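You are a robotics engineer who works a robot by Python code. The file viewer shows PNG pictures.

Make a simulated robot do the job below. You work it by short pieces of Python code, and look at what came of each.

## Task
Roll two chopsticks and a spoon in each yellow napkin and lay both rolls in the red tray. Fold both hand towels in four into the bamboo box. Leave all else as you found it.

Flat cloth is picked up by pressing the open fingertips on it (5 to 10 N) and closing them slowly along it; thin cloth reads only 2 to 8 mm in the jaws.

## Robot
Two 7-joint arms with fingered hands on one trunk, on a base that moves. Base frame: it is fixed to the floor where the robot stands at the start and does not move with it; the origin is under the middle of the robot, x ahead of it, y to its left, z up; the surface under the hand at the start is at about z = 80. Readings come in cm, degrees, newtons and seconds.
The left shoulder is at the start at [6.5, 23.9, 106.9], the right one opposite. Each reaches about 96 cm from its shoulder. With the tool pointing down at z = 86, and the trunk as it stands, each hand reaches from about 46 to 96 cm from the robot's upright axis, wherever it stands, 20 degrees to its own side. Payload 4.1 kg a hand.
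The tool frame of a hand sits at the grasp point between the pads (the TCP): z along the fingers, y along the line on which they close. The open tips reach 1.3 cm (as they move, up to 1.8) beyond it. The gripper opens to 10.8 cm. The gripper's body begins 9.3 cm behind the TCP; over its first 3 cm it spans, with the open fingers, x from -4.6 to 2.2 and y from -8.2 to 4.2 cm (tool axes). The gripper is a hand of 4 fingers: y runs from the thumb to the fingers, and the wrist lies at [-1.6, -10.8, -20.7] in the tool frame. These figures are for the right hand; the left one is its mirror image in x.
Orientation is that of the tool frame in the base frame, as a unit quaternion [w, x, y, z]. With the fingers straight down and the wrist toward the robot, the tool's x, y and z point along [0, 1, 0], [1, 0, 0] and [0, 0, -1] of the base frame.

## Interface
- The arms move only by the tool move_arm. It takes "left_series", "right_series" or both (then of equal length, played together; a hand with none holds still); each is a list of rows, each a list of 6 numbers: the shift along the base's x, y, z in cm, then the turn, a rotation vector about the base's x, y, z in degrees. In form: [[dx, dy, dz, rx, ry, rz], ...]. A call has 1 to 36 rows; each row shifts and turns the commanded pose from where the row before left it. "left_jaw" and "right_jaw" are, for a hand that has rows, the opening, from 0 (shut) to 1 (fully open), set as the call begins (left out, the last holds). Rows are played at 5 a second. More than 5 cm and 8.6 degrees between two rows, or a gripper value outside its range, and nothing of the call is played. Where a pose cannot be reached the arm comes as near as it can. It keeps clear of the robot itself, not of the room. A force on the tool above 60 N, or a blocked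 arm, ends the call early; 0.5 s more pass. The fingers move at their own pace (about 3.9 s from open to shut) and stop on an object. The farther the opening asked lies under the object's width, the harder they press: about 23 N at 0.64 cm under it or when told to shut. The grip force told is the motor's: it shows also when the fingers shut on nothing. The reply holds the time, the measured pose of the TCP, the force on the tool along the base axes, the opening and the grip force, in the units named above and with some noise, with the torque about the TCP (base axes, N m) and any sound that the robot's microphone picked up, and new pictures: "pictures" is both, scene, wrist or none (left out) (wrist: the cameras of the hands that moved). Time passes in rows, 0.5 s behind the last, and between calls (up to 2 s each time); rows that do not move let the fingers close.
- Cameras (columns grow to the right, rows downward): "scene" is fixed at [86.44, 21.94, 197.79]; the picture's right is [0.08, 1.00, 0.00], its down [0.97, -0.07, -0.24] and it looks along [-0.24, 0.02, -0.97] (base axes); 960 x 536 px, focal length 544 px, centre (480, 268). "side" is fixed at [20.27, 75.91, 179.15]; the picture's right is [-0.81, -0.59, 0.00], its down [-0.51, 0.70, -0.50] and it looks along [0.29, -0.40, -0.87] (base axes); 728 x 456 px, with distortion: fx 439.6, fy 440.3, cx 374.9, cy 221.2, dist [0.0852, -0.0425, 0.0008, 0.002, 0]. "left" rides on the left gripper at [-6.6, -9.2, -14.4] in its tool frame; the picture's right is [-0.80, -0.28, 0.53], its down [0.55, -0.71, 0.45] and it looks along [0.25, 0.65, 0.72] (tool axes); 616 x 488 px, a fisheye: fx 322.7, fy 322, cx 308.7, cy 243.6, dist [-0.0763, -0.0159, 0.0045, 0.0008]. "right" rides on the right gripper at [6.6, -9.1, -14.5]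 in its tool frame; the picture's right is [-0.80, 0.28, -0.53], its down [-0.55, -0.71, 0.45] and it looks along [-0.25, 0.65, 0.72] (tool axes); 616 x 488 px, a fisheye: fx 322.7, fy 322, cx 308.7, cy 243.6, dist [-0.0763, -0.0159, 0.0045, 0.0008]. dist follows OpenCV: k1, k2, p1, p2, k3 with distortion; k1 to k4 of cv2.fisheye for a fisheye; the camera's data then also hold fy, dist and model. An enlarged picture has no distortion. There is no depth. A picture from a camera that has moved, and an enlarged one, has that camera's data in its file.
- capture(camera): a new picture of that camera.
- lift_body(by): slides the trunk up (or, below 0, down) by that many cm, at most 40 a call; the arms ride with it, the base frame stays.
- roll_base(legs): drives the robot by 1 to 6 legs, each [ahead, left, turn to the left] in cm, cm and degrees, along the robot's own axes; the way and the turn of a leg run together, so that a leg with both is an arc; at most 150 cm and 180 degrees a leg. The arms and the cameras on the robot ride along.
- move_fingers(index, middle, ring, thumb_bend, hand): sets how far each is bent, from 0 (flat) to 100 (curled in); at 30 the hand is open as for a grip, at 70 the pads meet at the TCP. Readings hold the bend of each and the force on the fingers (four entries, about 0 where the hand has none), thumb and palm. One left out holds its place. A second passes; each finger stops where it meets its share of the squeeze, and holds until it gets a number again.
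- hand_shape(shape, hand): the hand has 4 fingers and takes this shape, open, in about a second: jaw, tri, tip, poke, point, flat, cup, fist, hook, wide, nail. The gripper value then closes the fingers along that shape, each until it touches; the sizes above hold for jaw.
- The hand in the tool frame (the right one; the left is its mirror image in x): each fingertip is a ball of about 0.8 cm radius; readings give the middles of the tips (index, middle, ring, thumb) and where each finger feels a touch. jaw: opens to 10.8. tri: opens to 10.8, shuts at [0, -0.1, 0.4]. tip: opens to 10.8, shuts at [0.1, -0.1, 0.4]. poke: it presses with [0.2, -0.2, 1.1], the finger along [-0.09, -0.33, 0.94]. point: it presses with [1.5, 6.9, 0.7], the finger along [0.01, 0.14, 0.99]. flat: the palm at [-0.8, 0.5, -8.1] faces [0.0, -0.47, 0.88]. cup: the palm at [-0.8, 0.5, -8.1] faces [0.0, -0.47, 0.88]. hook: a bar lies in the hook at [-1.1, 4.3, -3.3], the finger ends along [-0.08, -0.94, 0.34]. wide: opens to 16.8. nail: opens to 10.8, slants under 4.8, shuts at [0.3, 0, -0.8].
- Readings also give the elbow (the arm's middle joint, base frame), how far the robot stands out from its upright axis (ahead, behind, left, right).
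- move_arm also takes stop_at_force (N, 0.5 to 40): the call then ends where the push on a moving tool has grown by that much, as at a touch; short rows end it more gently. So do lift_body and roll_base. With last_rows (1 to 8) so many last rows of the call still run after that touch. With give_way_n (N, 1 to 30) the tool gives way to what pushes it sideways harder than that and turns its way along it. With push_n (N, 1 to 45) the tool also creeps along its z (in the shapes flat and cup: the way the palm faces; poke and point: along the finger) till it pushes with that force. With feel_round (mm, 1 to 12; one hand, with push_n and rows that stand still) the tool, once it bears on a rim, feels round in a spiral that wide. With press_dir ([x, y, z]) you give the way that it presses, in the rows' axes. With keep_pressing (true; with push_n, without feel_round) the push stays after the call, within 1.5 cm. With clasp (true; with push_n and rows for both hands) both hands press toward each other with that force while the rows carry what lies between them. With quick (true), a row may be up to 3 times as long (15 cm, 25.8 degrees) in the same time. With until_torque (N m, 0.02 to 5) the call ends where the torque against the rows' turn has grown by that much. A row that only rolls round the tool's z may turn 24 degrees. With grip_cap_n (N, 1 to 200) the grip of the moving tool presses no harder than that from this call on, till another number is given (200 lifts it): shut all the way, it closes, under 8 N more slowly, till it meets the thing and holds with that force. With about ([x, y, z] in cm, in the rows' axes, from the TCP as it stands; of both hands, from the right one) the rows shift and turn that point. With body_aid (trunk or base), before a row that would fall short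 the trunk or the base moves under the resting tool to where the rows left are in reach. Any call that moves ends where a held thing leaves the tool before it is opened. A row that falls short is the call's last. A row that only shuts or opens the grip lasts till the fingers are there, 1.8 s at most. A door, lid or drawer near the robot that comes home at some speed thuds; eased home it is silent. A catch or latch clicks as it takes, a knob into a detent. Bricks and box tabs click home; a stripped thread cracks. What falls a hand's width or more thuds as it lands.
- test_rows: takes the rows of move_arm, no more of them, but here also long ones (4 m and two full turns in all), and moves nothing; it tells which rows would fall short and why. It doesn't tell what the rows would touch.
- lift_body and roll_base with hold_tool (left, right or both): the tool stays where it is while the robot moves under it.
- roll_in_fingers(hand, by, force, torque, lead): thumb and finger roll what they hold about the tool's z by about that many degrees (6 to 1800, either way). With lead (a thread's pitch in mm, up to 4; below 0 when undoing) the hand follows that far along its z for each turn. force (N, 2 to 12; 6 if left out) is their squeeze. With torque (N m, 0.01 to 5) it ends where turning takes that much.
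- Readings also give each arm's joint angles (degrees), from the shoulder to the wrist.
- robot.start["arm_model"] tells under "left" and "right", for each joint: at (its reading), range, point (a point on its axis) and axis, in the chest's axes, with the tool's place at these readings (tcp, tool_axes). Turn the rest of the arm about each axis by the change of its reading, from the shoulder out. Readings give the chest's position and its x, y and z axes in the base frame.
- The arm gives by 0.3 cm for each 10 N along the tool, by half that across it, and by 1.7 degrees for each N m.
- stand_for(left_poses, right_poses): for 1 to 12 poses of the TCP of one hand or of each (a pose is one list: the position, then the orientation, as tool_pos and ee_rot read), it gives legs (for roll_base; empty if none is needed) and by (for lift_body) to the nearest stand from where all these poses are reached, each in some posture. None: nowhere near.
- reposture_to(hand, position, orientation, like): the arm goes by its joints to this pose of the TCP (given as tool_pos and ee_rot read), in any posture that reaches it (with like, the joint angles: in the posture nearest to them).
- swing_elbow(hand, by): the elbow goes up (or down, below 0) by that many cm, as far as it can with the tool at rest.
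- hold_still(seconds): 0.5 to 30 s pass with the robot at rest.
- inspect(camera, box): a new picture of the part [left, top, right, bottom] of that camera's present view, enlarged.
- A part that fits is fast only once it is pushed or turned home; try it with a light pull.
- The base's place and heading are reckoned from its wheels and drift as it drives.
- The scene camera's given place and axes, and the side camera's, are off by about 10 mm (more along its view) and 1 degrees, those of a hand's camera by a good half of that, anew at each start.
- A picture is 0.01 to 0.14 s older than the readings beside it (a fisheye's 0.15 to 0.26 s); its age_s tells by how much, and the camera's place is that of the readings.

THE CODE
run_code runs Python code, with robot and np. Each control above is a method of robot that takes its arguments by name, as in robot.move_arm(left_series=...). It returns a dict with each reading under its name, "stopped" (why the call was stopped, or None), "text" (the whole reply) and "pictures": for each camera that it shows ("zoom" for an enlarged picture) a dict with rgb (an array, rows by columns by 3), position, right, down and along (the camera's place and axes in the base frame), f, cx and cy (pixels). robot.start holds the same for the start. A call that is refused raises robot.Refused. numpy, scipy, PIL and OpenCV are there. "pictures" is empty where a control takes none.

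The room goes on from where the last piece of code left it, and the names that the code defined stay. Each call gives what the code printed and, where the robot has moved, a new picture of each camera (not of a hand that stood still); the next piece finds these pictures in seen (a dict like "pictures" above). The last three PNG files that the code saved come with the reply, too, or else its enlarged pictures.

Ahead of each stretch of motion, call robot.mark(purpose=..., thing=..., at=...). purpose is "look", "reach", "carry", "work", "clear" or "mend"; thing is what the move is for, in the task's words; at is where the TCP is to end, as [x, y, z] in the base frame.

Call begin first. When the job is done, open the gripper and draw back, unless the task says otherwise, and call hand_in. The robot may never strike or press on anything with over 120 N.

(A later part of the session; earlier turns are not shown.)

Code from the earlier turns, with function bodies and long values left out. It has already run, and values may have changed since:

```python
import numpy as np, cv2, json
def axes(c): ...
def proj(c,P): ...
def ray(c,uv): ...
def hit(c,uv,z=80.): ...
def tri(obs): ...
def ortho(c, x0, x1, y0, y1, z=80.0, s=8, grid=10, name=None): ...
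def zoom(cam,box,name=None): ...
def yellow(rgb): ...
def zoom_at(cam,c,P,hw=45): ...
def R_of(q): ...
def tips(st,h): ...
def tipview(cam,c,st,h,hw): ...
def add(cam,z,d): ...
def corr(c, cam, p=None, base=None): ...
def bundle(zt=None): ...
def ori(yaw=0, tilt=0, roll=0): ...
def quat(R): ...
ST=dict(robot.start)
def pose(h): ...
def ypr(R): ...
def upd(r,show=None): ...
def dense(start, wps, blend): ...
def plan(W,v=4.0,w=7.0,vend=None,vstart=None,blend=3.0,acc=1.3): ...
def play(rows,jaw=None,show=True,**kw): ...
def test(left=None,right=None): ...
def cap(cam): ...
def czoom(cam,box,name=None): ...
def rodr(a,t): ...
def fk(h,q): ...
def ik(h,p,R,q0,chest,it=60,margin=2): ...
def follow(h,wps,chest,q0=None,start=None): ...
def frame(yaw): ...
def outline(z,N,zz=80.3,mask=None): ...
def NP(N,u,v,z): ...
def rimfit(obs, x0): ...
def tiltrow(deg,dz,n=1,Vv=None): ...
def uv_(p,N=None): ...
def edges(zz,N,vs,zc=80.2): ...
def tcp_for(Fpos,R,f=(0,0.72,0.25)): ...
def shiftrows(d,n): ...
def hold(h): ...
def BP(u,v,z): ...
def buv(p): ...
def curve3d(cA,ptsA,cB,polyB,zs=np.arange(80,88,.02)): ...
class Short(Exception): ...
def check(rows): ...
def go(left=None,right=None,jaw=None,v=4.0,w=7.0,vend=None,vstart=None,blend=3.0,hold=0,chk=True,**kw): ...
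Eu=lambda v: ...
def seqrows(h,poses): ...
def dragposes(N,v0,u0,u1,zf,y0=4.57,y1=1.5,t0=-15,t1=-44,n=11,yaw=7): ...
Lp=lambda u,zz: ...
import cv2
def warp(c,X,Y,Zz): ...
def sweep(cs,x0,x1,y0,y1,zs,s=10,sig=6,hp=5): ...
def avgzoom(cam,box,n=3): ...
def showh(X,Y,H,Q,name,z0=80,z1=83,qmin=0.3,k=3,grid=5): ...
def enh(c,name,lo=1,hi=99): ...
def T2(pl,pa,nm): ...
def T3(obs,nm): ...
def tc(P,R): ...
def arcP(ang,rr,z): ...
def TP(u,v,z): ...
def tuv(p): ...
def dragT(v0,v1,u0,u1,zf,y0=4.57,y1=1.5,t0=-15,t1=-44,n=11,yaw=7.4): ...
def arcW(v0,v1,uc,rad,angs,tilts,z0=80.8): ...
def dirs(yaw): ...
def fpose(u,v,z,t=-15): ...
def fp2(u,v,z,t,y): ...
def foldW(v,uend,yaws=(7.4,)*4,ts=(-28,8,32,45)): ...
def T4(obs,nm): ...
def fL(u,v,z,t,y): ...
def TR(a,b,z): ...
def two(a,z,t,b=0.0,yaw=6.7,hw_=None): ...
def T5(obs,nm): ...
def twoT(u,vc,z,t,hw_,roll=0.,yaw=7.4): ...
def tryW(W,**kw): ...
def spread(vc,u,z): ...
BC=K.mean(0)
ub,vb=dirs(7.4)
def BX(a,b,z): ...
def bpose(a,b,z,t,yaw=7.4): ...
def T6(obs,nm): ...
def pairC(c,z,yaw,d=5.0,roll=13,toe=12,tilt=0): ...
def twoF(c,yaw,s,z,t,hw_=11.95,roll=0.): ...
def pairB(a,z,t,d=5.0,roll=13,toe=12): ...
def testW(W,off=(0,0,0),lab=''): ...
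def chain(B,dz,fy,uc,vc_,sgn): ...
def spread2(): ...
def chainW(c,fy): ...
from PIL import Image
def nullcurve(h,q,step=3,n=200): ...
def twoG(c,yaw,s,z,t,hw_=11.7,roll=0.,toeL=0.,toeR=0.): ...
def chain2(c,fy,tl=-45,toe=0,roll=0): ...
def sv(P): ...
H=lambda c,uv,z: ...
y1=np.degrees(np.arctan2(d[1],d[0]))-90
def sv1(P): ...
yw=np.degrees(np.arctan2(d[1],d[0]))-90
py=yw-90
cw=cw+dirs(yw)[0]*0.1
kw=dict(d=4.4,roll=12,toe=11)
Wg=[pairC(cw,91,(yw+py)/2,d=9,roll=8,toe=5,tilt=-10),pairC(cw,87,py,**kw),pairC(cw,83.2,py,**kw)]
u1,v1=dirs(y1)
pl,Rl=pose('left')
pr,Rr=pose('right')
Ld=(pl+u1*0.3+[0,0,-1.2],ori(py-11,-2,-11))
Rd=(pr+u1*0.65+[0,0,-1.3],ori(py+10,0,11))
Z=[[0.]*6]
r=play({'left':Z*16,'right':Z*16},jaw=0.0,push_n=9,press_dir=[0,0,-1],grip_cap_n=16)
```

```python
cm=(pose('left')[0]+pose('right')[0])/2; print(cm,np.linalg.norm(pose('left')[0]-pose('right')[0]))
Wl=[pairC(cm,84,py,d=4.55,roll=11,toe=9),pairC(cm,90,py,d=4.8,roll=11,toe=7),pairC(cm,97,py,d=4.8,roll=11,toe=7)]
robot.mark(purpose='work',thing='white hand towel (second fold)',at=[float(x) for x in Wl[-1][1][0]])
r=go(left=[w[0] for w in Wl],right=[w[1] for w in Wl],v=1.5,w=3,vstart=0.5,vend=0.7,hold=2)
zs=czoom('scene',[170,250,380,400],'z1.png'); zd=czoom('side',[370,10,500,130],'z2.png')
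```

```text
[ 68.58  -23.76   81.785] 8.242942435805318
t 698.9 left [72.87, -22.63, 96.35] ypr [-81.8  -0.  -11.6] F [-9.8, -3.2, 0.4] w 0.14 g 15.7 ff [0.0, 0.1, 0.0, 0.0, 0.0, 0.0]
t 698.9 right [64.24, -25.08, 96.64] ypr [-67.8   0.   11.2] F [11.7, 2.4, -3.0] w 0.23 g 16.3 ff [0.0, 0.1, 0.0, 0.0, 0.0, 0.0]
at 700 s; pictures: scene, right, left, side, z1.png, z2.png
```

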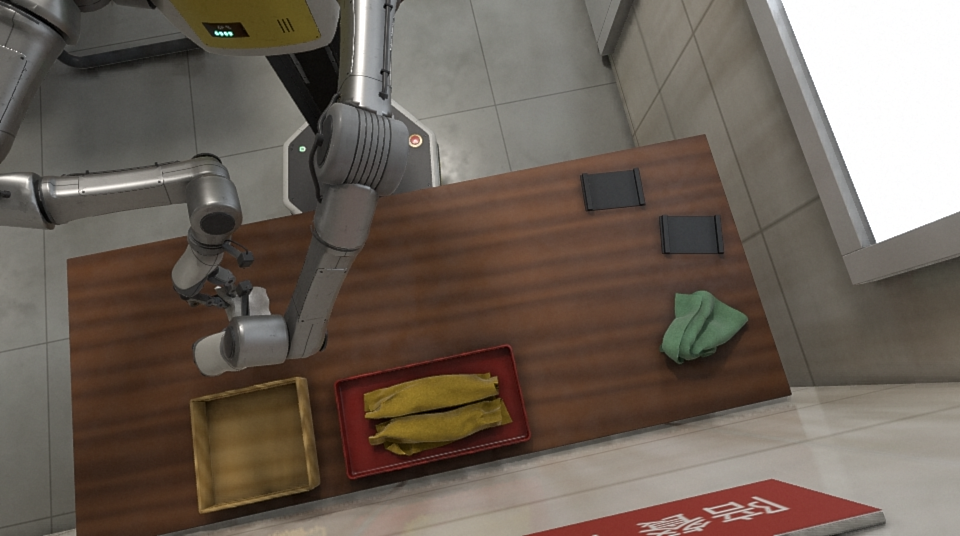

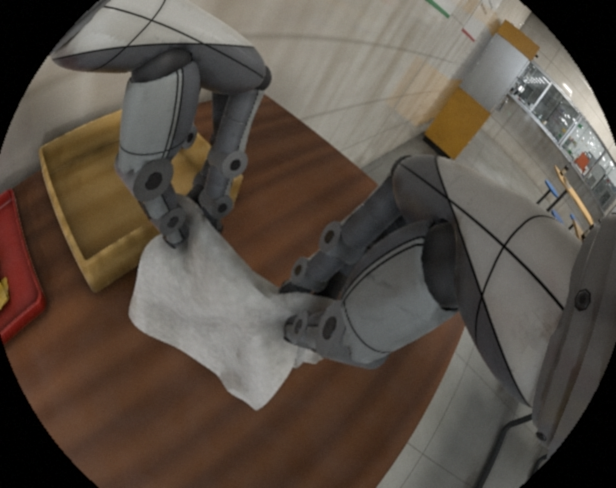

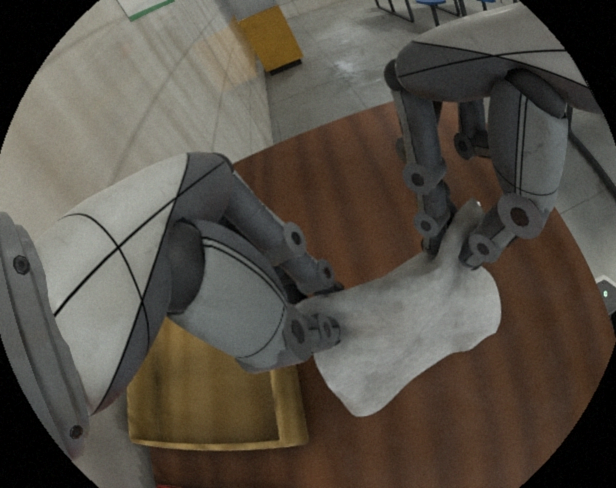

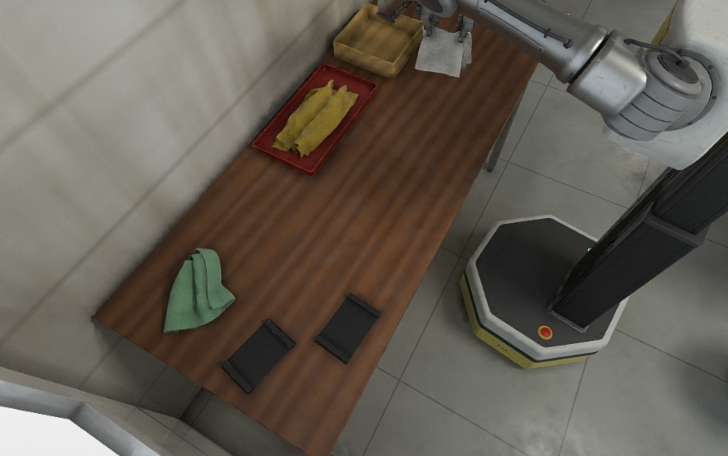

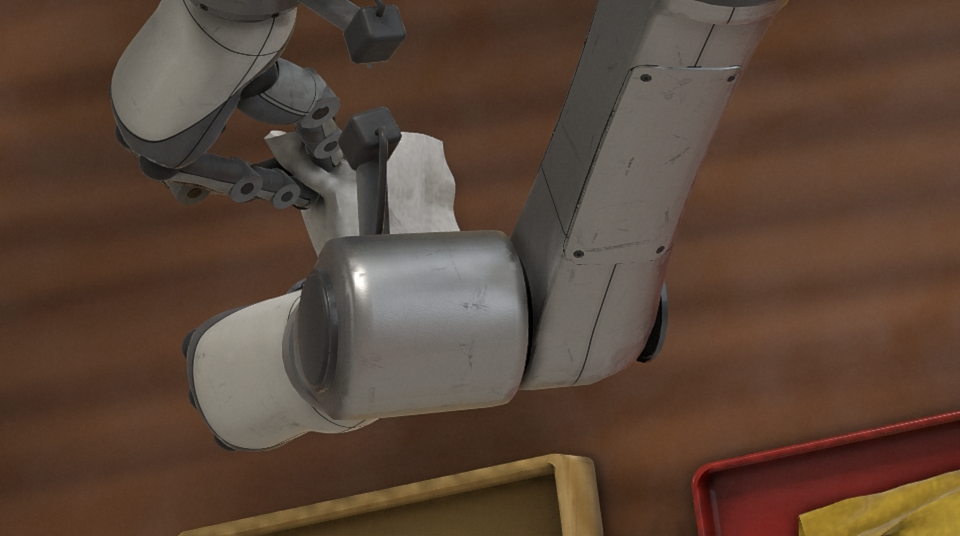

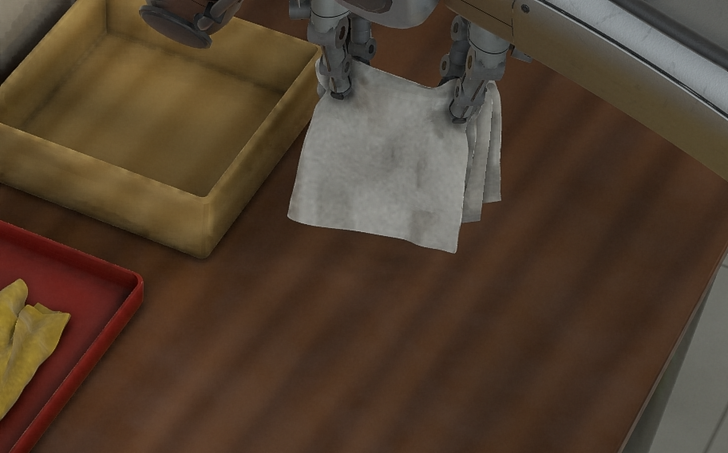

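```python
kb=dict(d=4.0,roll=11,toe=7)
Wc=[pairC(cm+dirs(yw)[0]*2,101,py+15,**kb),pairC((cm+BC)/2,102,py+50,tilt=-8,**kb),pairB(4,100.5,-20,**kb),pairB(6.3,95.5,-25,**kb)]
Wd=[pairB(6.0,92.5,-26,**kb),pairB(3,90.5,-28,**kb),pairB(0,88.2,-29,**kb),pairB(-3.5,84.9,-29,**kb)]
print([np.linalg.norm(w[0][0]-w[1][0]).round(2) for w in Wc+Wd])
if testW(Wc+Wd,lab='carry'):
    robot.mark(purpose='carry',thing='white hand towel into the bamboo box',at=[float(x) for x in Wc[-1][1][0]])
    r=go(left=[w[0] for w in Wc],right=[w[1] for w in Wc],v=2.4,w=5,vstart=0.8,vend=0.7,hold=2)
    print(ST['left_joint angles'],ST['left_elbow'],ST['right_joint angles'],ST['right_elbow'],np.linalg.norm(pose('left')[0]-pose('right')[0]))
```

```text
[np.float64(8.0), np.float64(8.0), np.float64(8.09), np.float64(8.1), np.float64(8.11), np.float64(8.11), np.float64(8.11), np.float64(8.11)]
carry OK
t 706.6 left [97.82, -18.95, 96.18] ypr [  0.4 -24.7 -10.4] F [1.2, -2.7, 1.2] w 0.12 g 15.9 ff [0.0, 0.0, 0.0, 0.0, 0.1, 0.0]
t 706.6 right [98.11, -27.17, 96.02] ypr [ 14.6 -25.   10.7] F [-1.7, -1.3, 0.5] w 0.23 g 16.1 ff [0.0, 0.0, 0.1, 0.0, 0.1, 0.0]
[86.9, 11.1, -117.9, 46.3, 31.5, -34.1, 124.8] [53.7, 4.9, 122.4] [71.4, 36.8, -92.3, 52.4, 22.1, 0.4, 81.3] [51.0, -49.4, 118.7] 8.22667004321919
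at 707 s; pictures: scene, right, left, side
```

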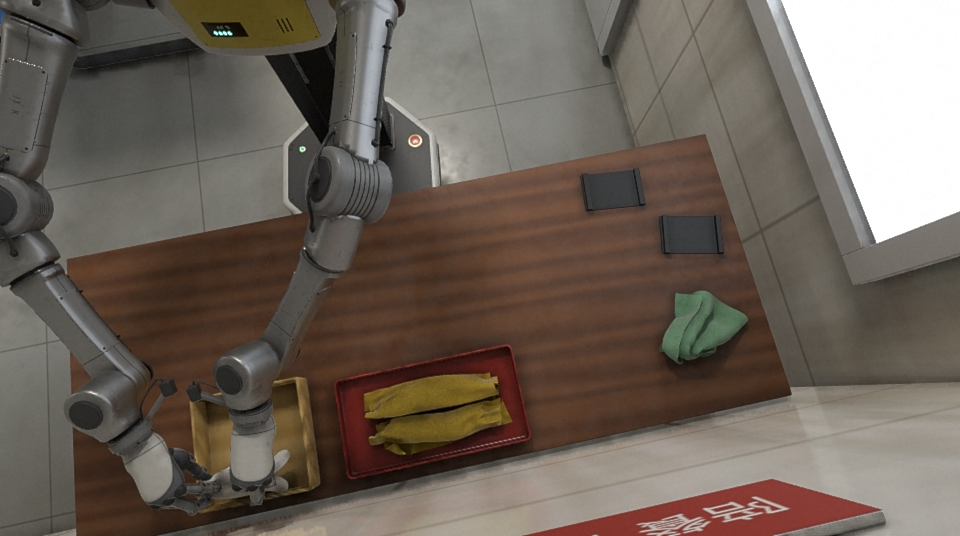

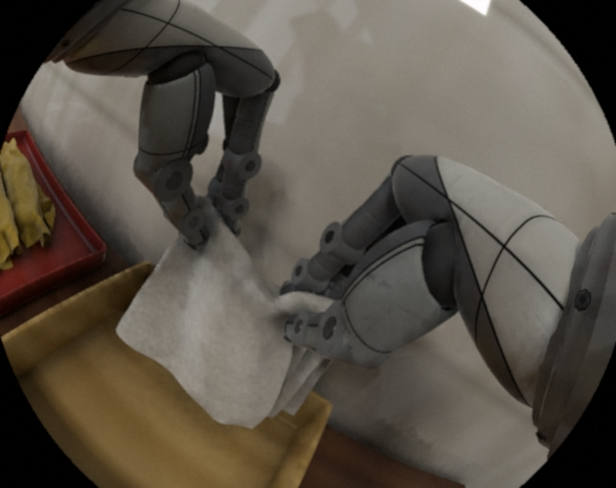

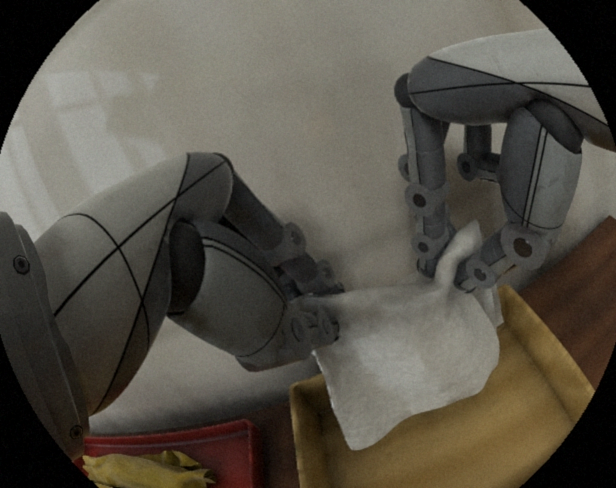

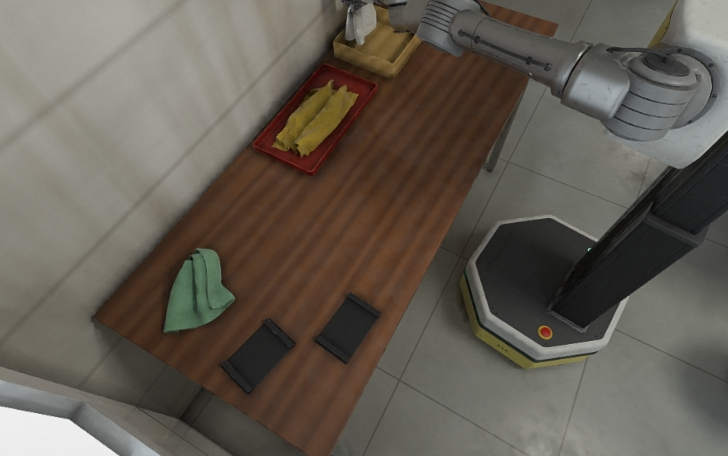

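```python
zd=czoom('side',[310,0,430,80],'z1.png'); zs=czoom('scene',[170,420,330,520],'z2.png')
cl=cap('left'); cr=cap('right')
im=np.hstack([cv2.resize(cl['rgb'][200:488,260:560],None,fx=2.4,fy=2.4,interpolation=cv2.INTER_CUBIC),cv2.resize(cr['rgb'][170:458,80:380],None,fx=2.4,fy=2.4,interpolation=cv2.INTER_CUBIC)])
Image.fromarray(im).save('z3.png')
```

```text
at 707 s; pictures: z1.png, z2.png, z3.png
```

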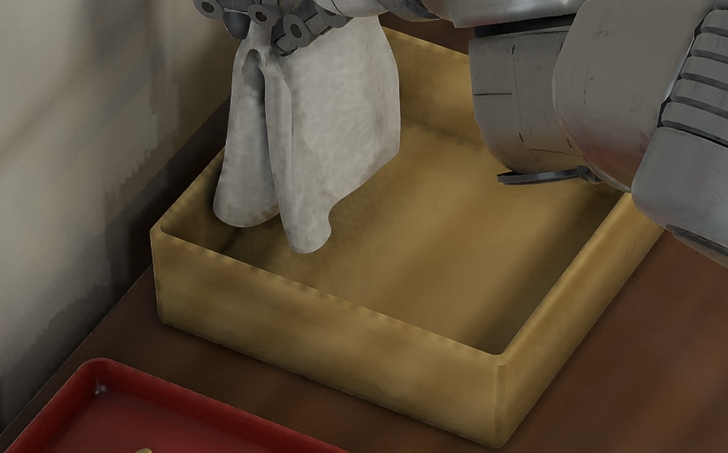

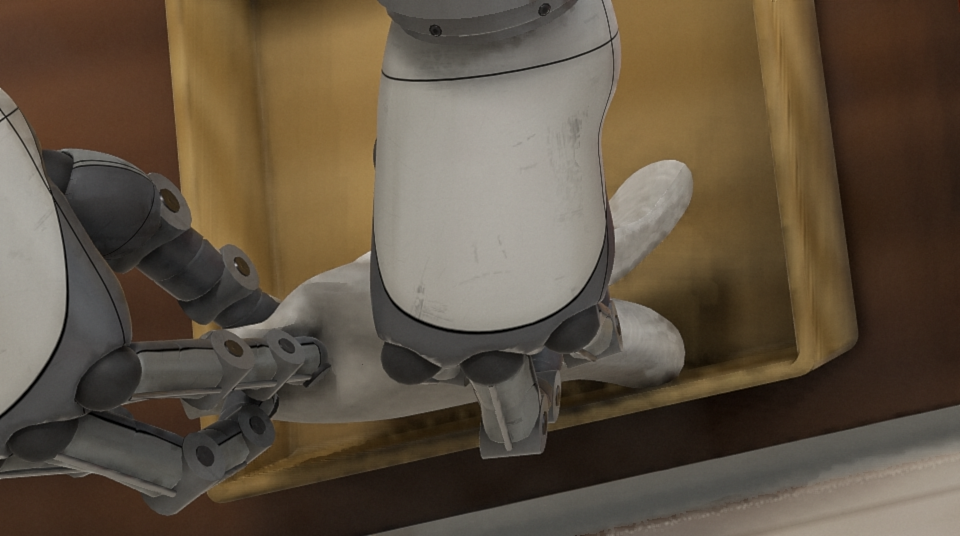

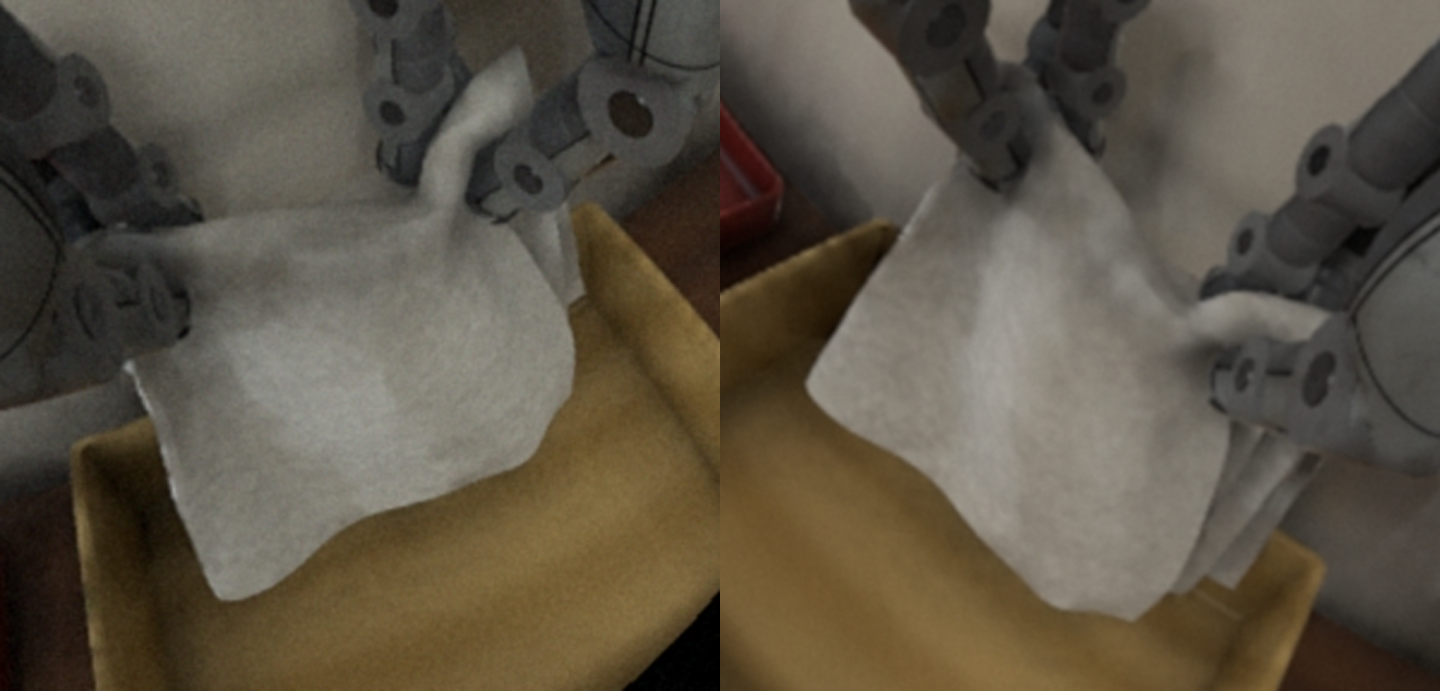

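```python
Lp=lambda x,y:(260+x/2.4,200+y/2.4); Rp=lambda x,y:(80+(x-720)/2.4,170+y/2.4)
A=T6([(zd,(305,250)),(zs,(680,170)),(cl,Lp(228,597)),(cr,Rp(808,382))],'near flap left')
A2=T6([(zd,(235,222)),(zs,(675,360))],'far flap left')
A3=T6([(cl,Lp(582,292)),(cr,Rp(1235,585))],'far flap right')
A4=T6([(zd,(399,150)),(cr,Rp(1130,618))],'near flap right')
for h in ('left','right'):
    d=hold(h)-BC; print(h,(d@ub).round(2),(d@vb).round(2),d[2].round(2))
```

```text
near flap left a,b,z [ 3.22  6.57 84.71] [0.23, 0.14, 0.3, 0.17]
far flap left a,b,z [ 9.51  4.74 82.9 ] [0.36, 0.36]
far flap right a,b,z [ 7.22 -8.41 86.09] [0.03, 0.03]
near flap right a,b,z [ 5.23 -6.45 82.38] [0.64, 0.64]
left 6.65 4.08 95.67
right 5.9 -4.01 95.49
at 707 s; pictures: none, as the robot has not moved
```

```python
Wd=[pairB(8.1,92.8,-30,**kb),pairB(7.4,91.3,-32,**kb),pairB(4,90.3,-32,**kb),pairB(0,88.0,-30,**kb)]
if testW(Wd+[pairB(-3.5,84.9,-29,**kb)],lab='lay'):
    robot.mark(purpose='carry',thing='white hand towel into the bamboo box',at=[float(x) for x in pairB(-3.5,84.9,-29,**kb)[1][0]])
    r=go(left=[w[0] for w in Wd],right=[w[1] for w in Wd],v=1.3,w=3,vstart=0.7,vend=0.7,blend=1.0,hold=1)
zd=czoom('side',[320,0,440,80],'z1.png'); zs=czoom('scene',[170,400,330,520],'z2.png')
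```

```text
lay OK
t 710.6 left [91.25, -19.9, 88.48] ypr [  0.4 -30.2 -10.9] F [0.5, -0.8, 1.1] w 0.14 g 15.7 ff [0.0, 0.0, 0.0, 0.1, 0.0, 0.0]
t 710.6 right [92.28, -27.92, 88.46] ypr [ 14.7 -30.2  11. ] F [-0.7, -0.9, 1.7] w 0.26 g 16.0 ff [0.0, 0.0, 0.1, 0.0, 0.0, 0.0]
at 711 s; pictures: scene, right, left, side, z1.png, z2.png
```

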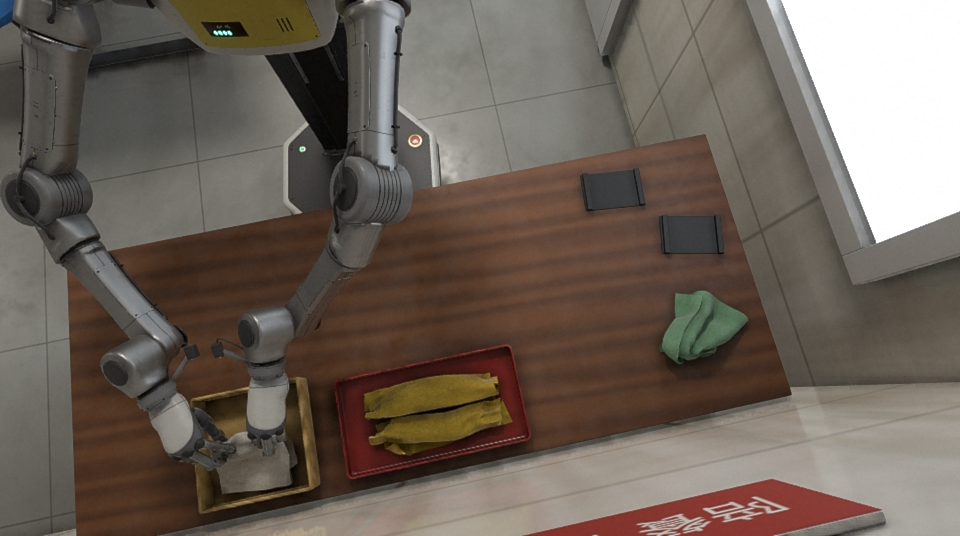

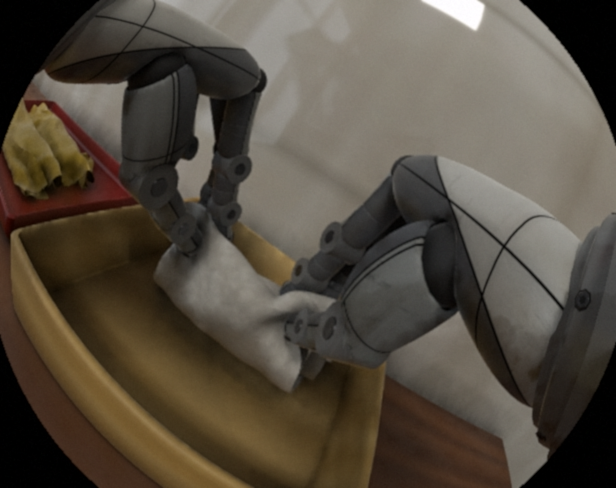

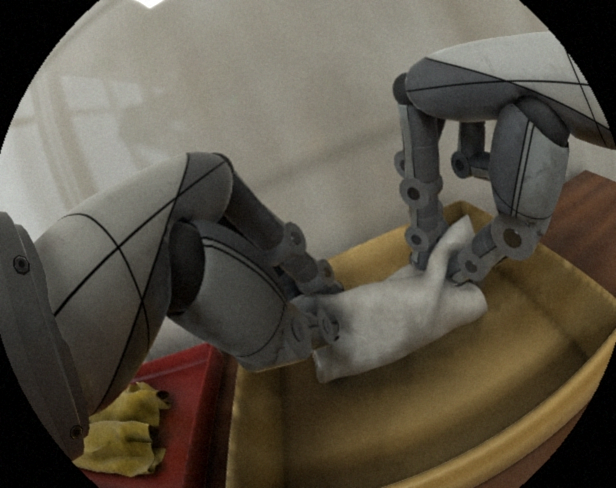

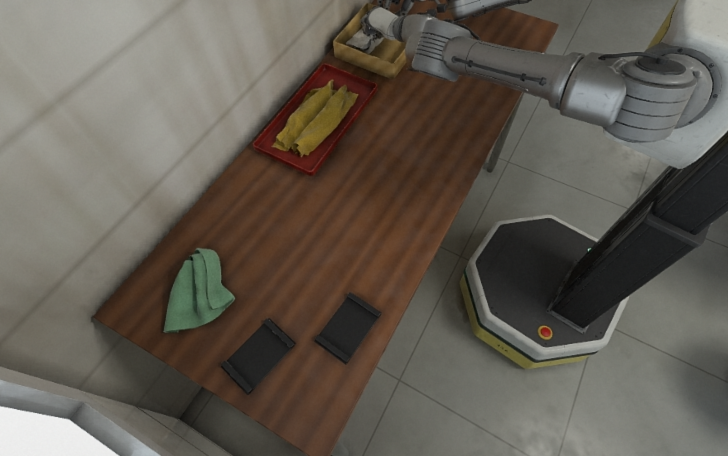

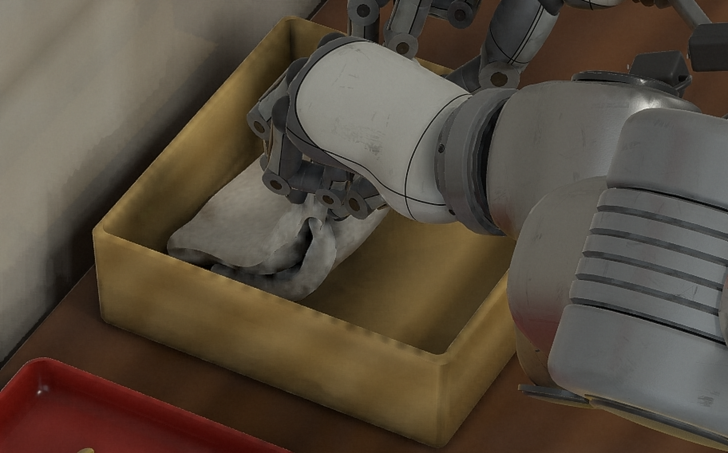

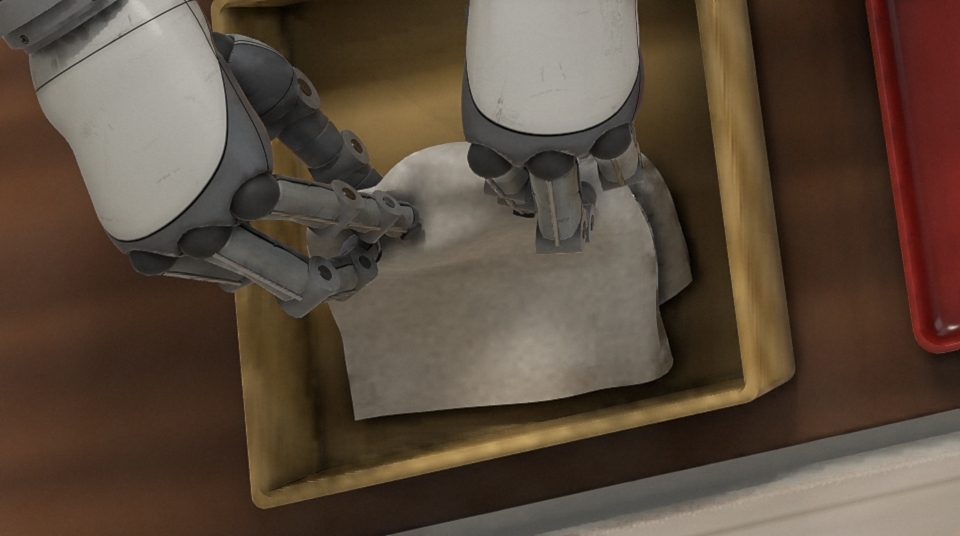

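```python
cl=cap('left'); cr=cap('right')
zl=czoom('left',[400,80,600,320],'z1.png')
P=T6([(zs,(306,92)),(cl,(513,237))],'R thumb joint2 cap')
P=T6([(zs,(355,150)),(cl,(471,265))],'R thumb joint1 cap')
P=T6([(zd,(498,75)),(cl,(513,237))],'R thumb joint2 cap')
for nm,uv in [('top far right',(355,419)),('top far left',(672,365)),('low far left',(692,280))]:
    d=H(zs,uv,81.0)-BC; print(nm,(d@ub).round(1),(d@vb).round(1))
```

```text
R thumb joint2 cap a,b,z [-5.7  -4.86 91.19] [0.32, 0.32]
R thumb joint1 cap a,b,z [-2.91 -4.03 88.91] [0.24, 0.24]
R thumb joint2 cap a,b,z [-5.56 -5.28 91.09] [0.07, 0.07]
top far right 8.5 -8.6
top far left 9.2 5.7
low far left 5.7 7.1
at 711 s; pictures: z1.png
```

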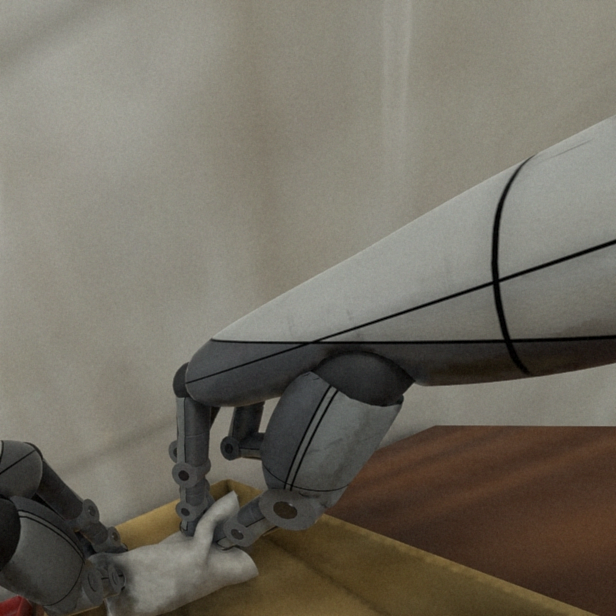

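```python
kb2=dict(d=4.1,roll=11,toe=7)
Wd=[pairB(-2.8,86.9,-30,**kb2),pairB(-4.3,85.3,-29,**kb2)]
r=go(left=[w[0] for w in Wd],right=[w[1] for w in Wd],v=1.1,w=3,vstart=0.7,vend=0.5,blend=1.0,hold=1)
zd=czoom('side',[320,0,440,80],'z1.png'); zs=czoom('scene',[170,390,330,510],'z2.png')
```

```text
t 712.5 left [86.87, -20.3, 85.83] ypr [  0.6 -29.  -11.3] F [0.6, -3.1, 3.0] w 0.14 g 16.1 ff [0.0, 0.0, 0.0, 0.0, 0.0, 0.1]
t 712.5 right [87.9, -28.59, 85.84] ypr [ 14.2 -28.8  10.8] F [-0.6, -2.0, 2.5] w 0.23 g 15.8 ff [0.0, 0.1, 0.0, 0.0, 0.0, 0.1]
at 712 s; pictures: scene, right, left, side, z1.png, z2.png
```

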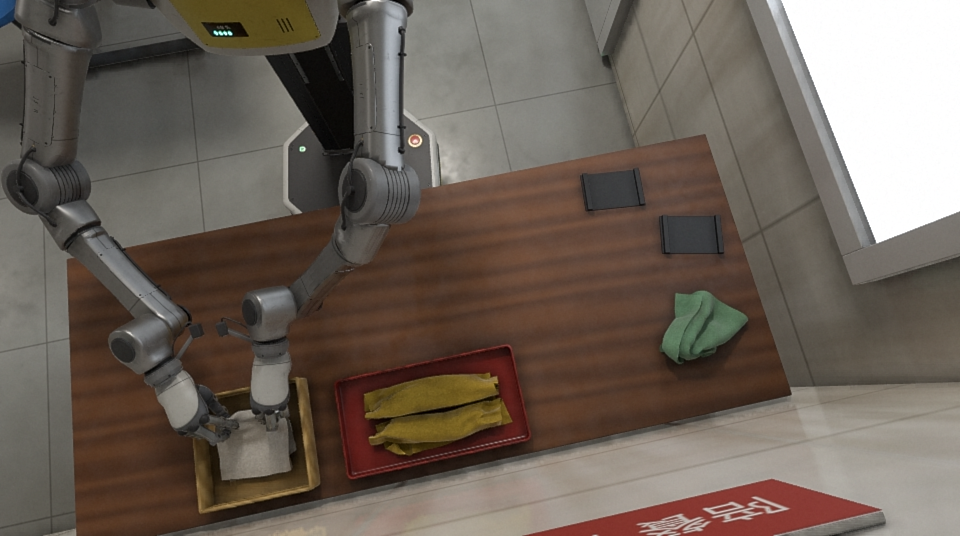

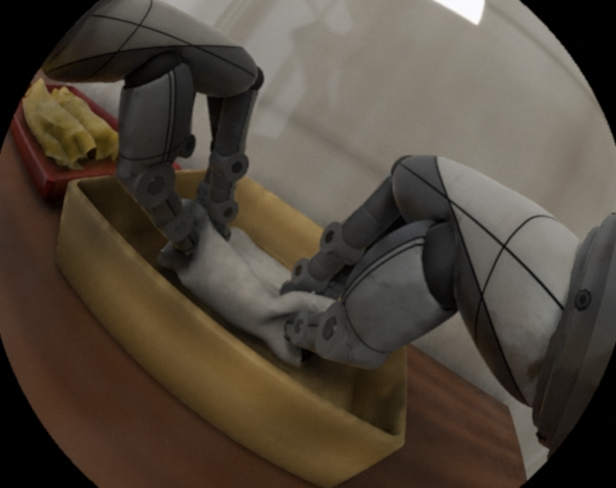

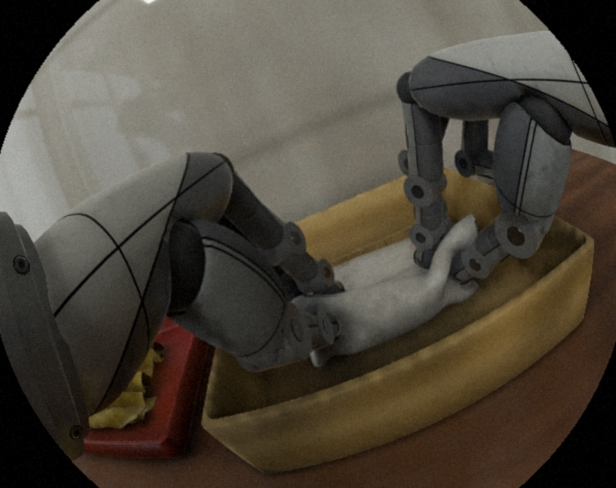

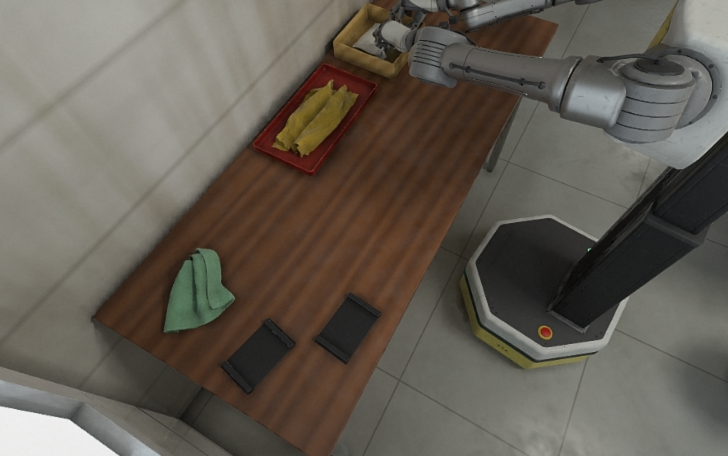

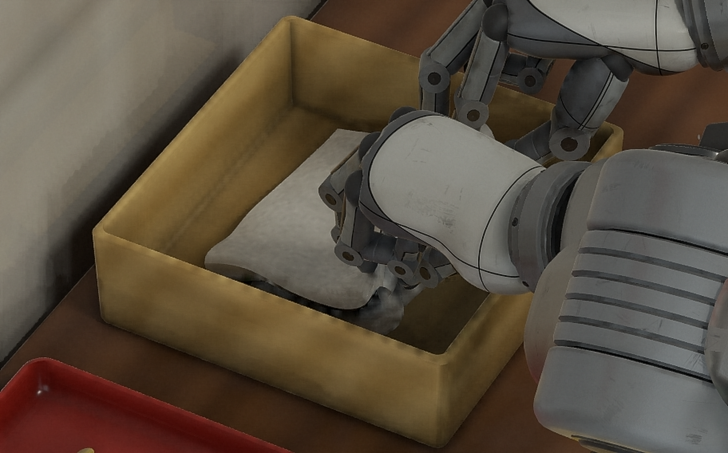

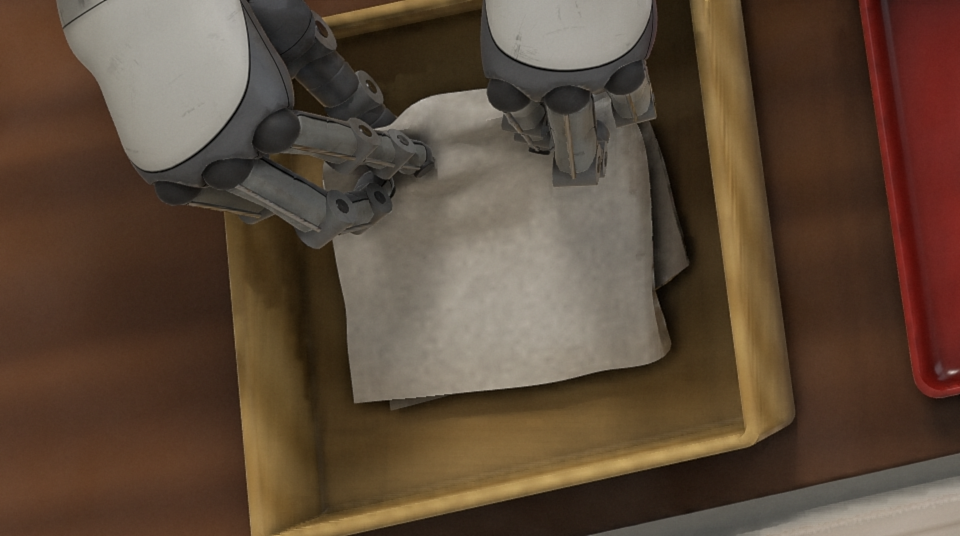

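```python
kb3=dict(d=5.0,roll=11,toe=7); kb4=dict(d=8,roll=8,toe=5)
Wr=[pairB(-7.8,88.3,-29,**kb3),pairB(-13,95,-25,**kb4)]
robot.mark(purpose='clear',thing='white hand towel',at=[float(x) for x in Wr[-1][1][0]])
r=play({'left':Z*4,'right':Z*4},jaw=0.22,show=True)
r=go(left=[w[0] for w in Wr],right=[w[1] for w in Wr],v=1.6,w=4,vstart=0.6,vend=1.0,blend=1.0)
zd=czoom('side',[320,0,440,80],'z1.png'); zs=czoom('scene',[170,380,340,515],'z2.png')
```

```text
t 714.0 left [86.85, -20.28, 85.85] ypr [  0.7 -29.1 -11.3] F [0.1, -1.8, 3.3] w 2.41 g 0.2 ff [0.0, 0.0, 0.0, 0.0, 0.0, 0.1]
t 714.0 right [87.91, -28.63, 85.85] ypr [ 14.2 -28.9  10.8] F [-0.4, -3.2, 2.1] w 2.32 g 0.0 ff [0.1, 0.1, 0.0, 0.1, 0.0, 0.0]
t 716.4 left [77.87, -17.58, 95.52] ypr [  2.5 -24.8  -8. ] F [1.5, 0.2, 1.4] w 2.41 g 0.1 ff [0.1, 0.0, 0.0, 0.0, 0.1, 0.0]
t 716.4 right [79.87, -33.55, 95.52] ypr [ 12.7 -24.9   8. ] F [-1.8, -2.4, -0.3] w 2.32 g 0.0 ff [0.0, 0.0, 0.1, 0.1, 0.0, 0.0]
at 716 s; pictures: scene, right, left, side, z1.png, z2.png
```

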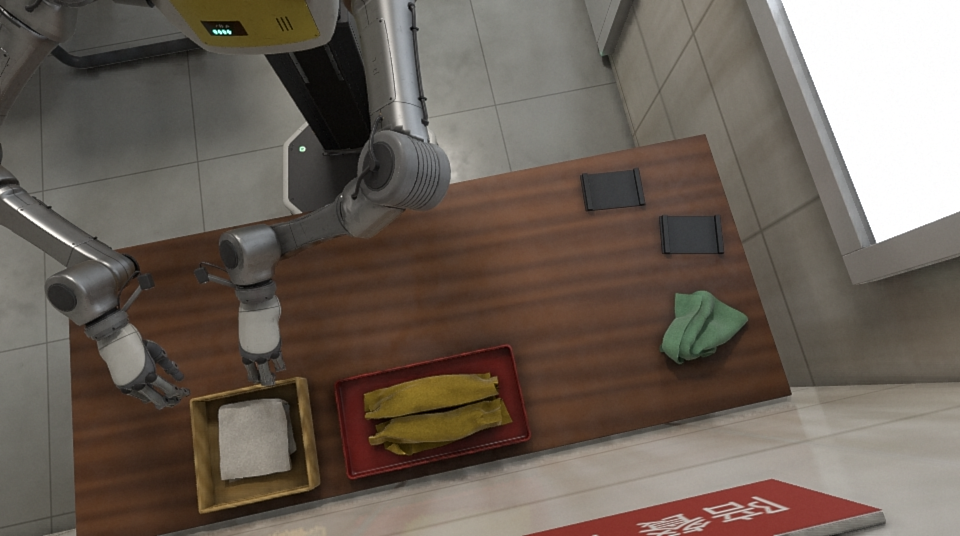

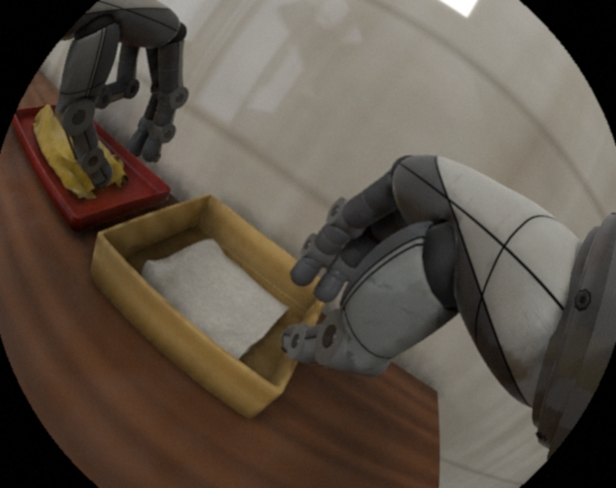

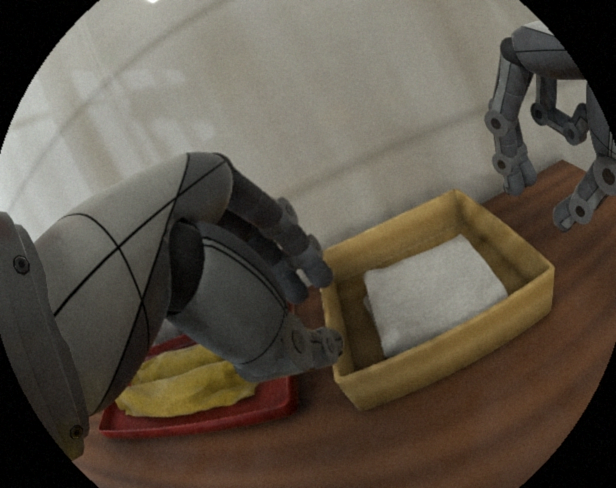

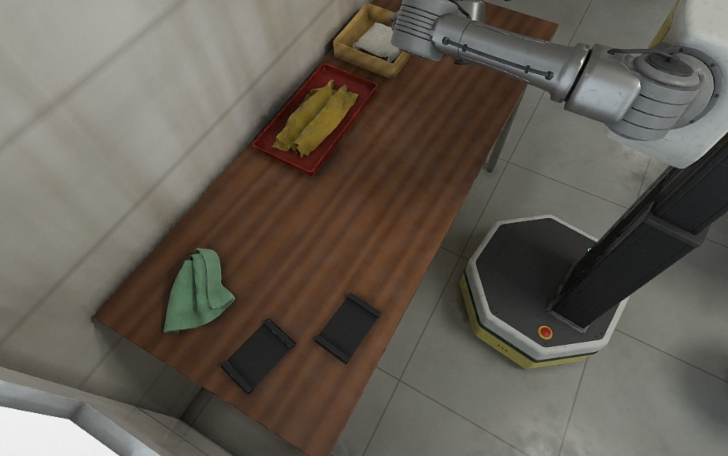

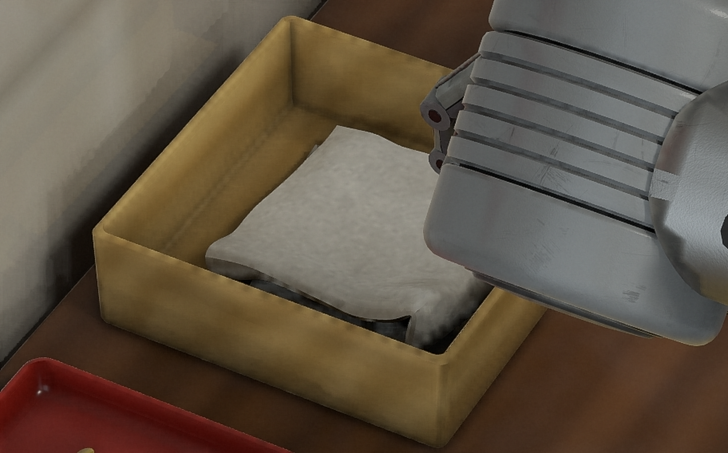

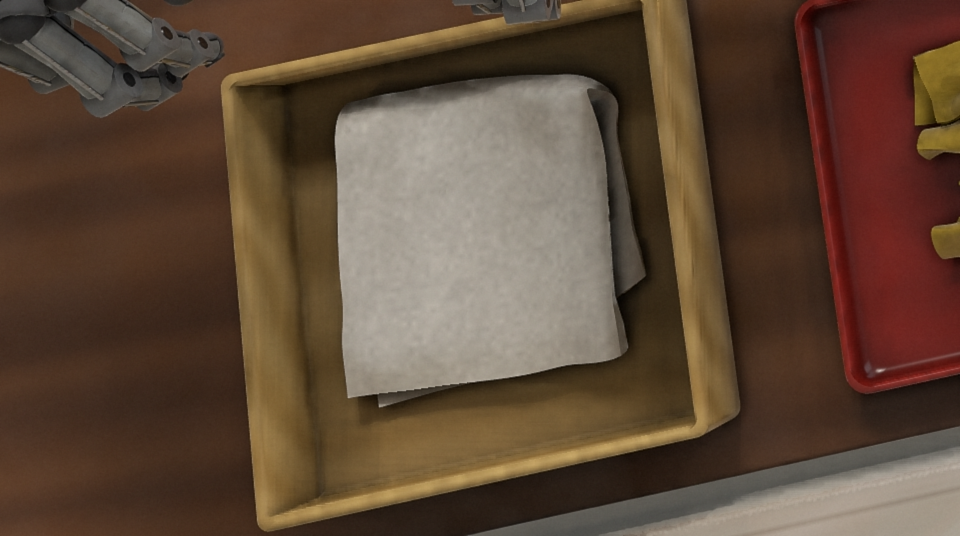

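```python
for nm,uv,z in [('top far right',(348,397),82),('low far right',(380,406),81),('top far left',(626,350),81.6),('low far left',(645,276),80.9),('fold right',(340,110),81.6),('fold left',(605,85),81.8)]:
    d=H(zs,uv,z)-BC; print(nm,(d@ub).round(1),(d@vb).round(1))
T6([(zs,(348,397)),(zd,(337,126))],'top far right'); T6([(zs,(588,90)),(zd,(410,316))],'fold left top')
gs=czoom('scene',[645,280,765,372],'z1.png'); gd=czoom('side',[145,238,255,342],'z2.png')
```

```text
top far right 5.8 -7.9
low far right 6.6 -6.8
top far left 6.5 6.0
low far left 3.1 7.2
fold right -8.4 -7.1
fold left -6.8 6.7
top far right a,b,z [ 5.77 -7.76 82.35] [0.06, 0.06]
fold left top a,b,z [-6.58  6.64 84.3 ] [0.06, 0.06]
at 716 s; pictures: z1.png, z2.png
```

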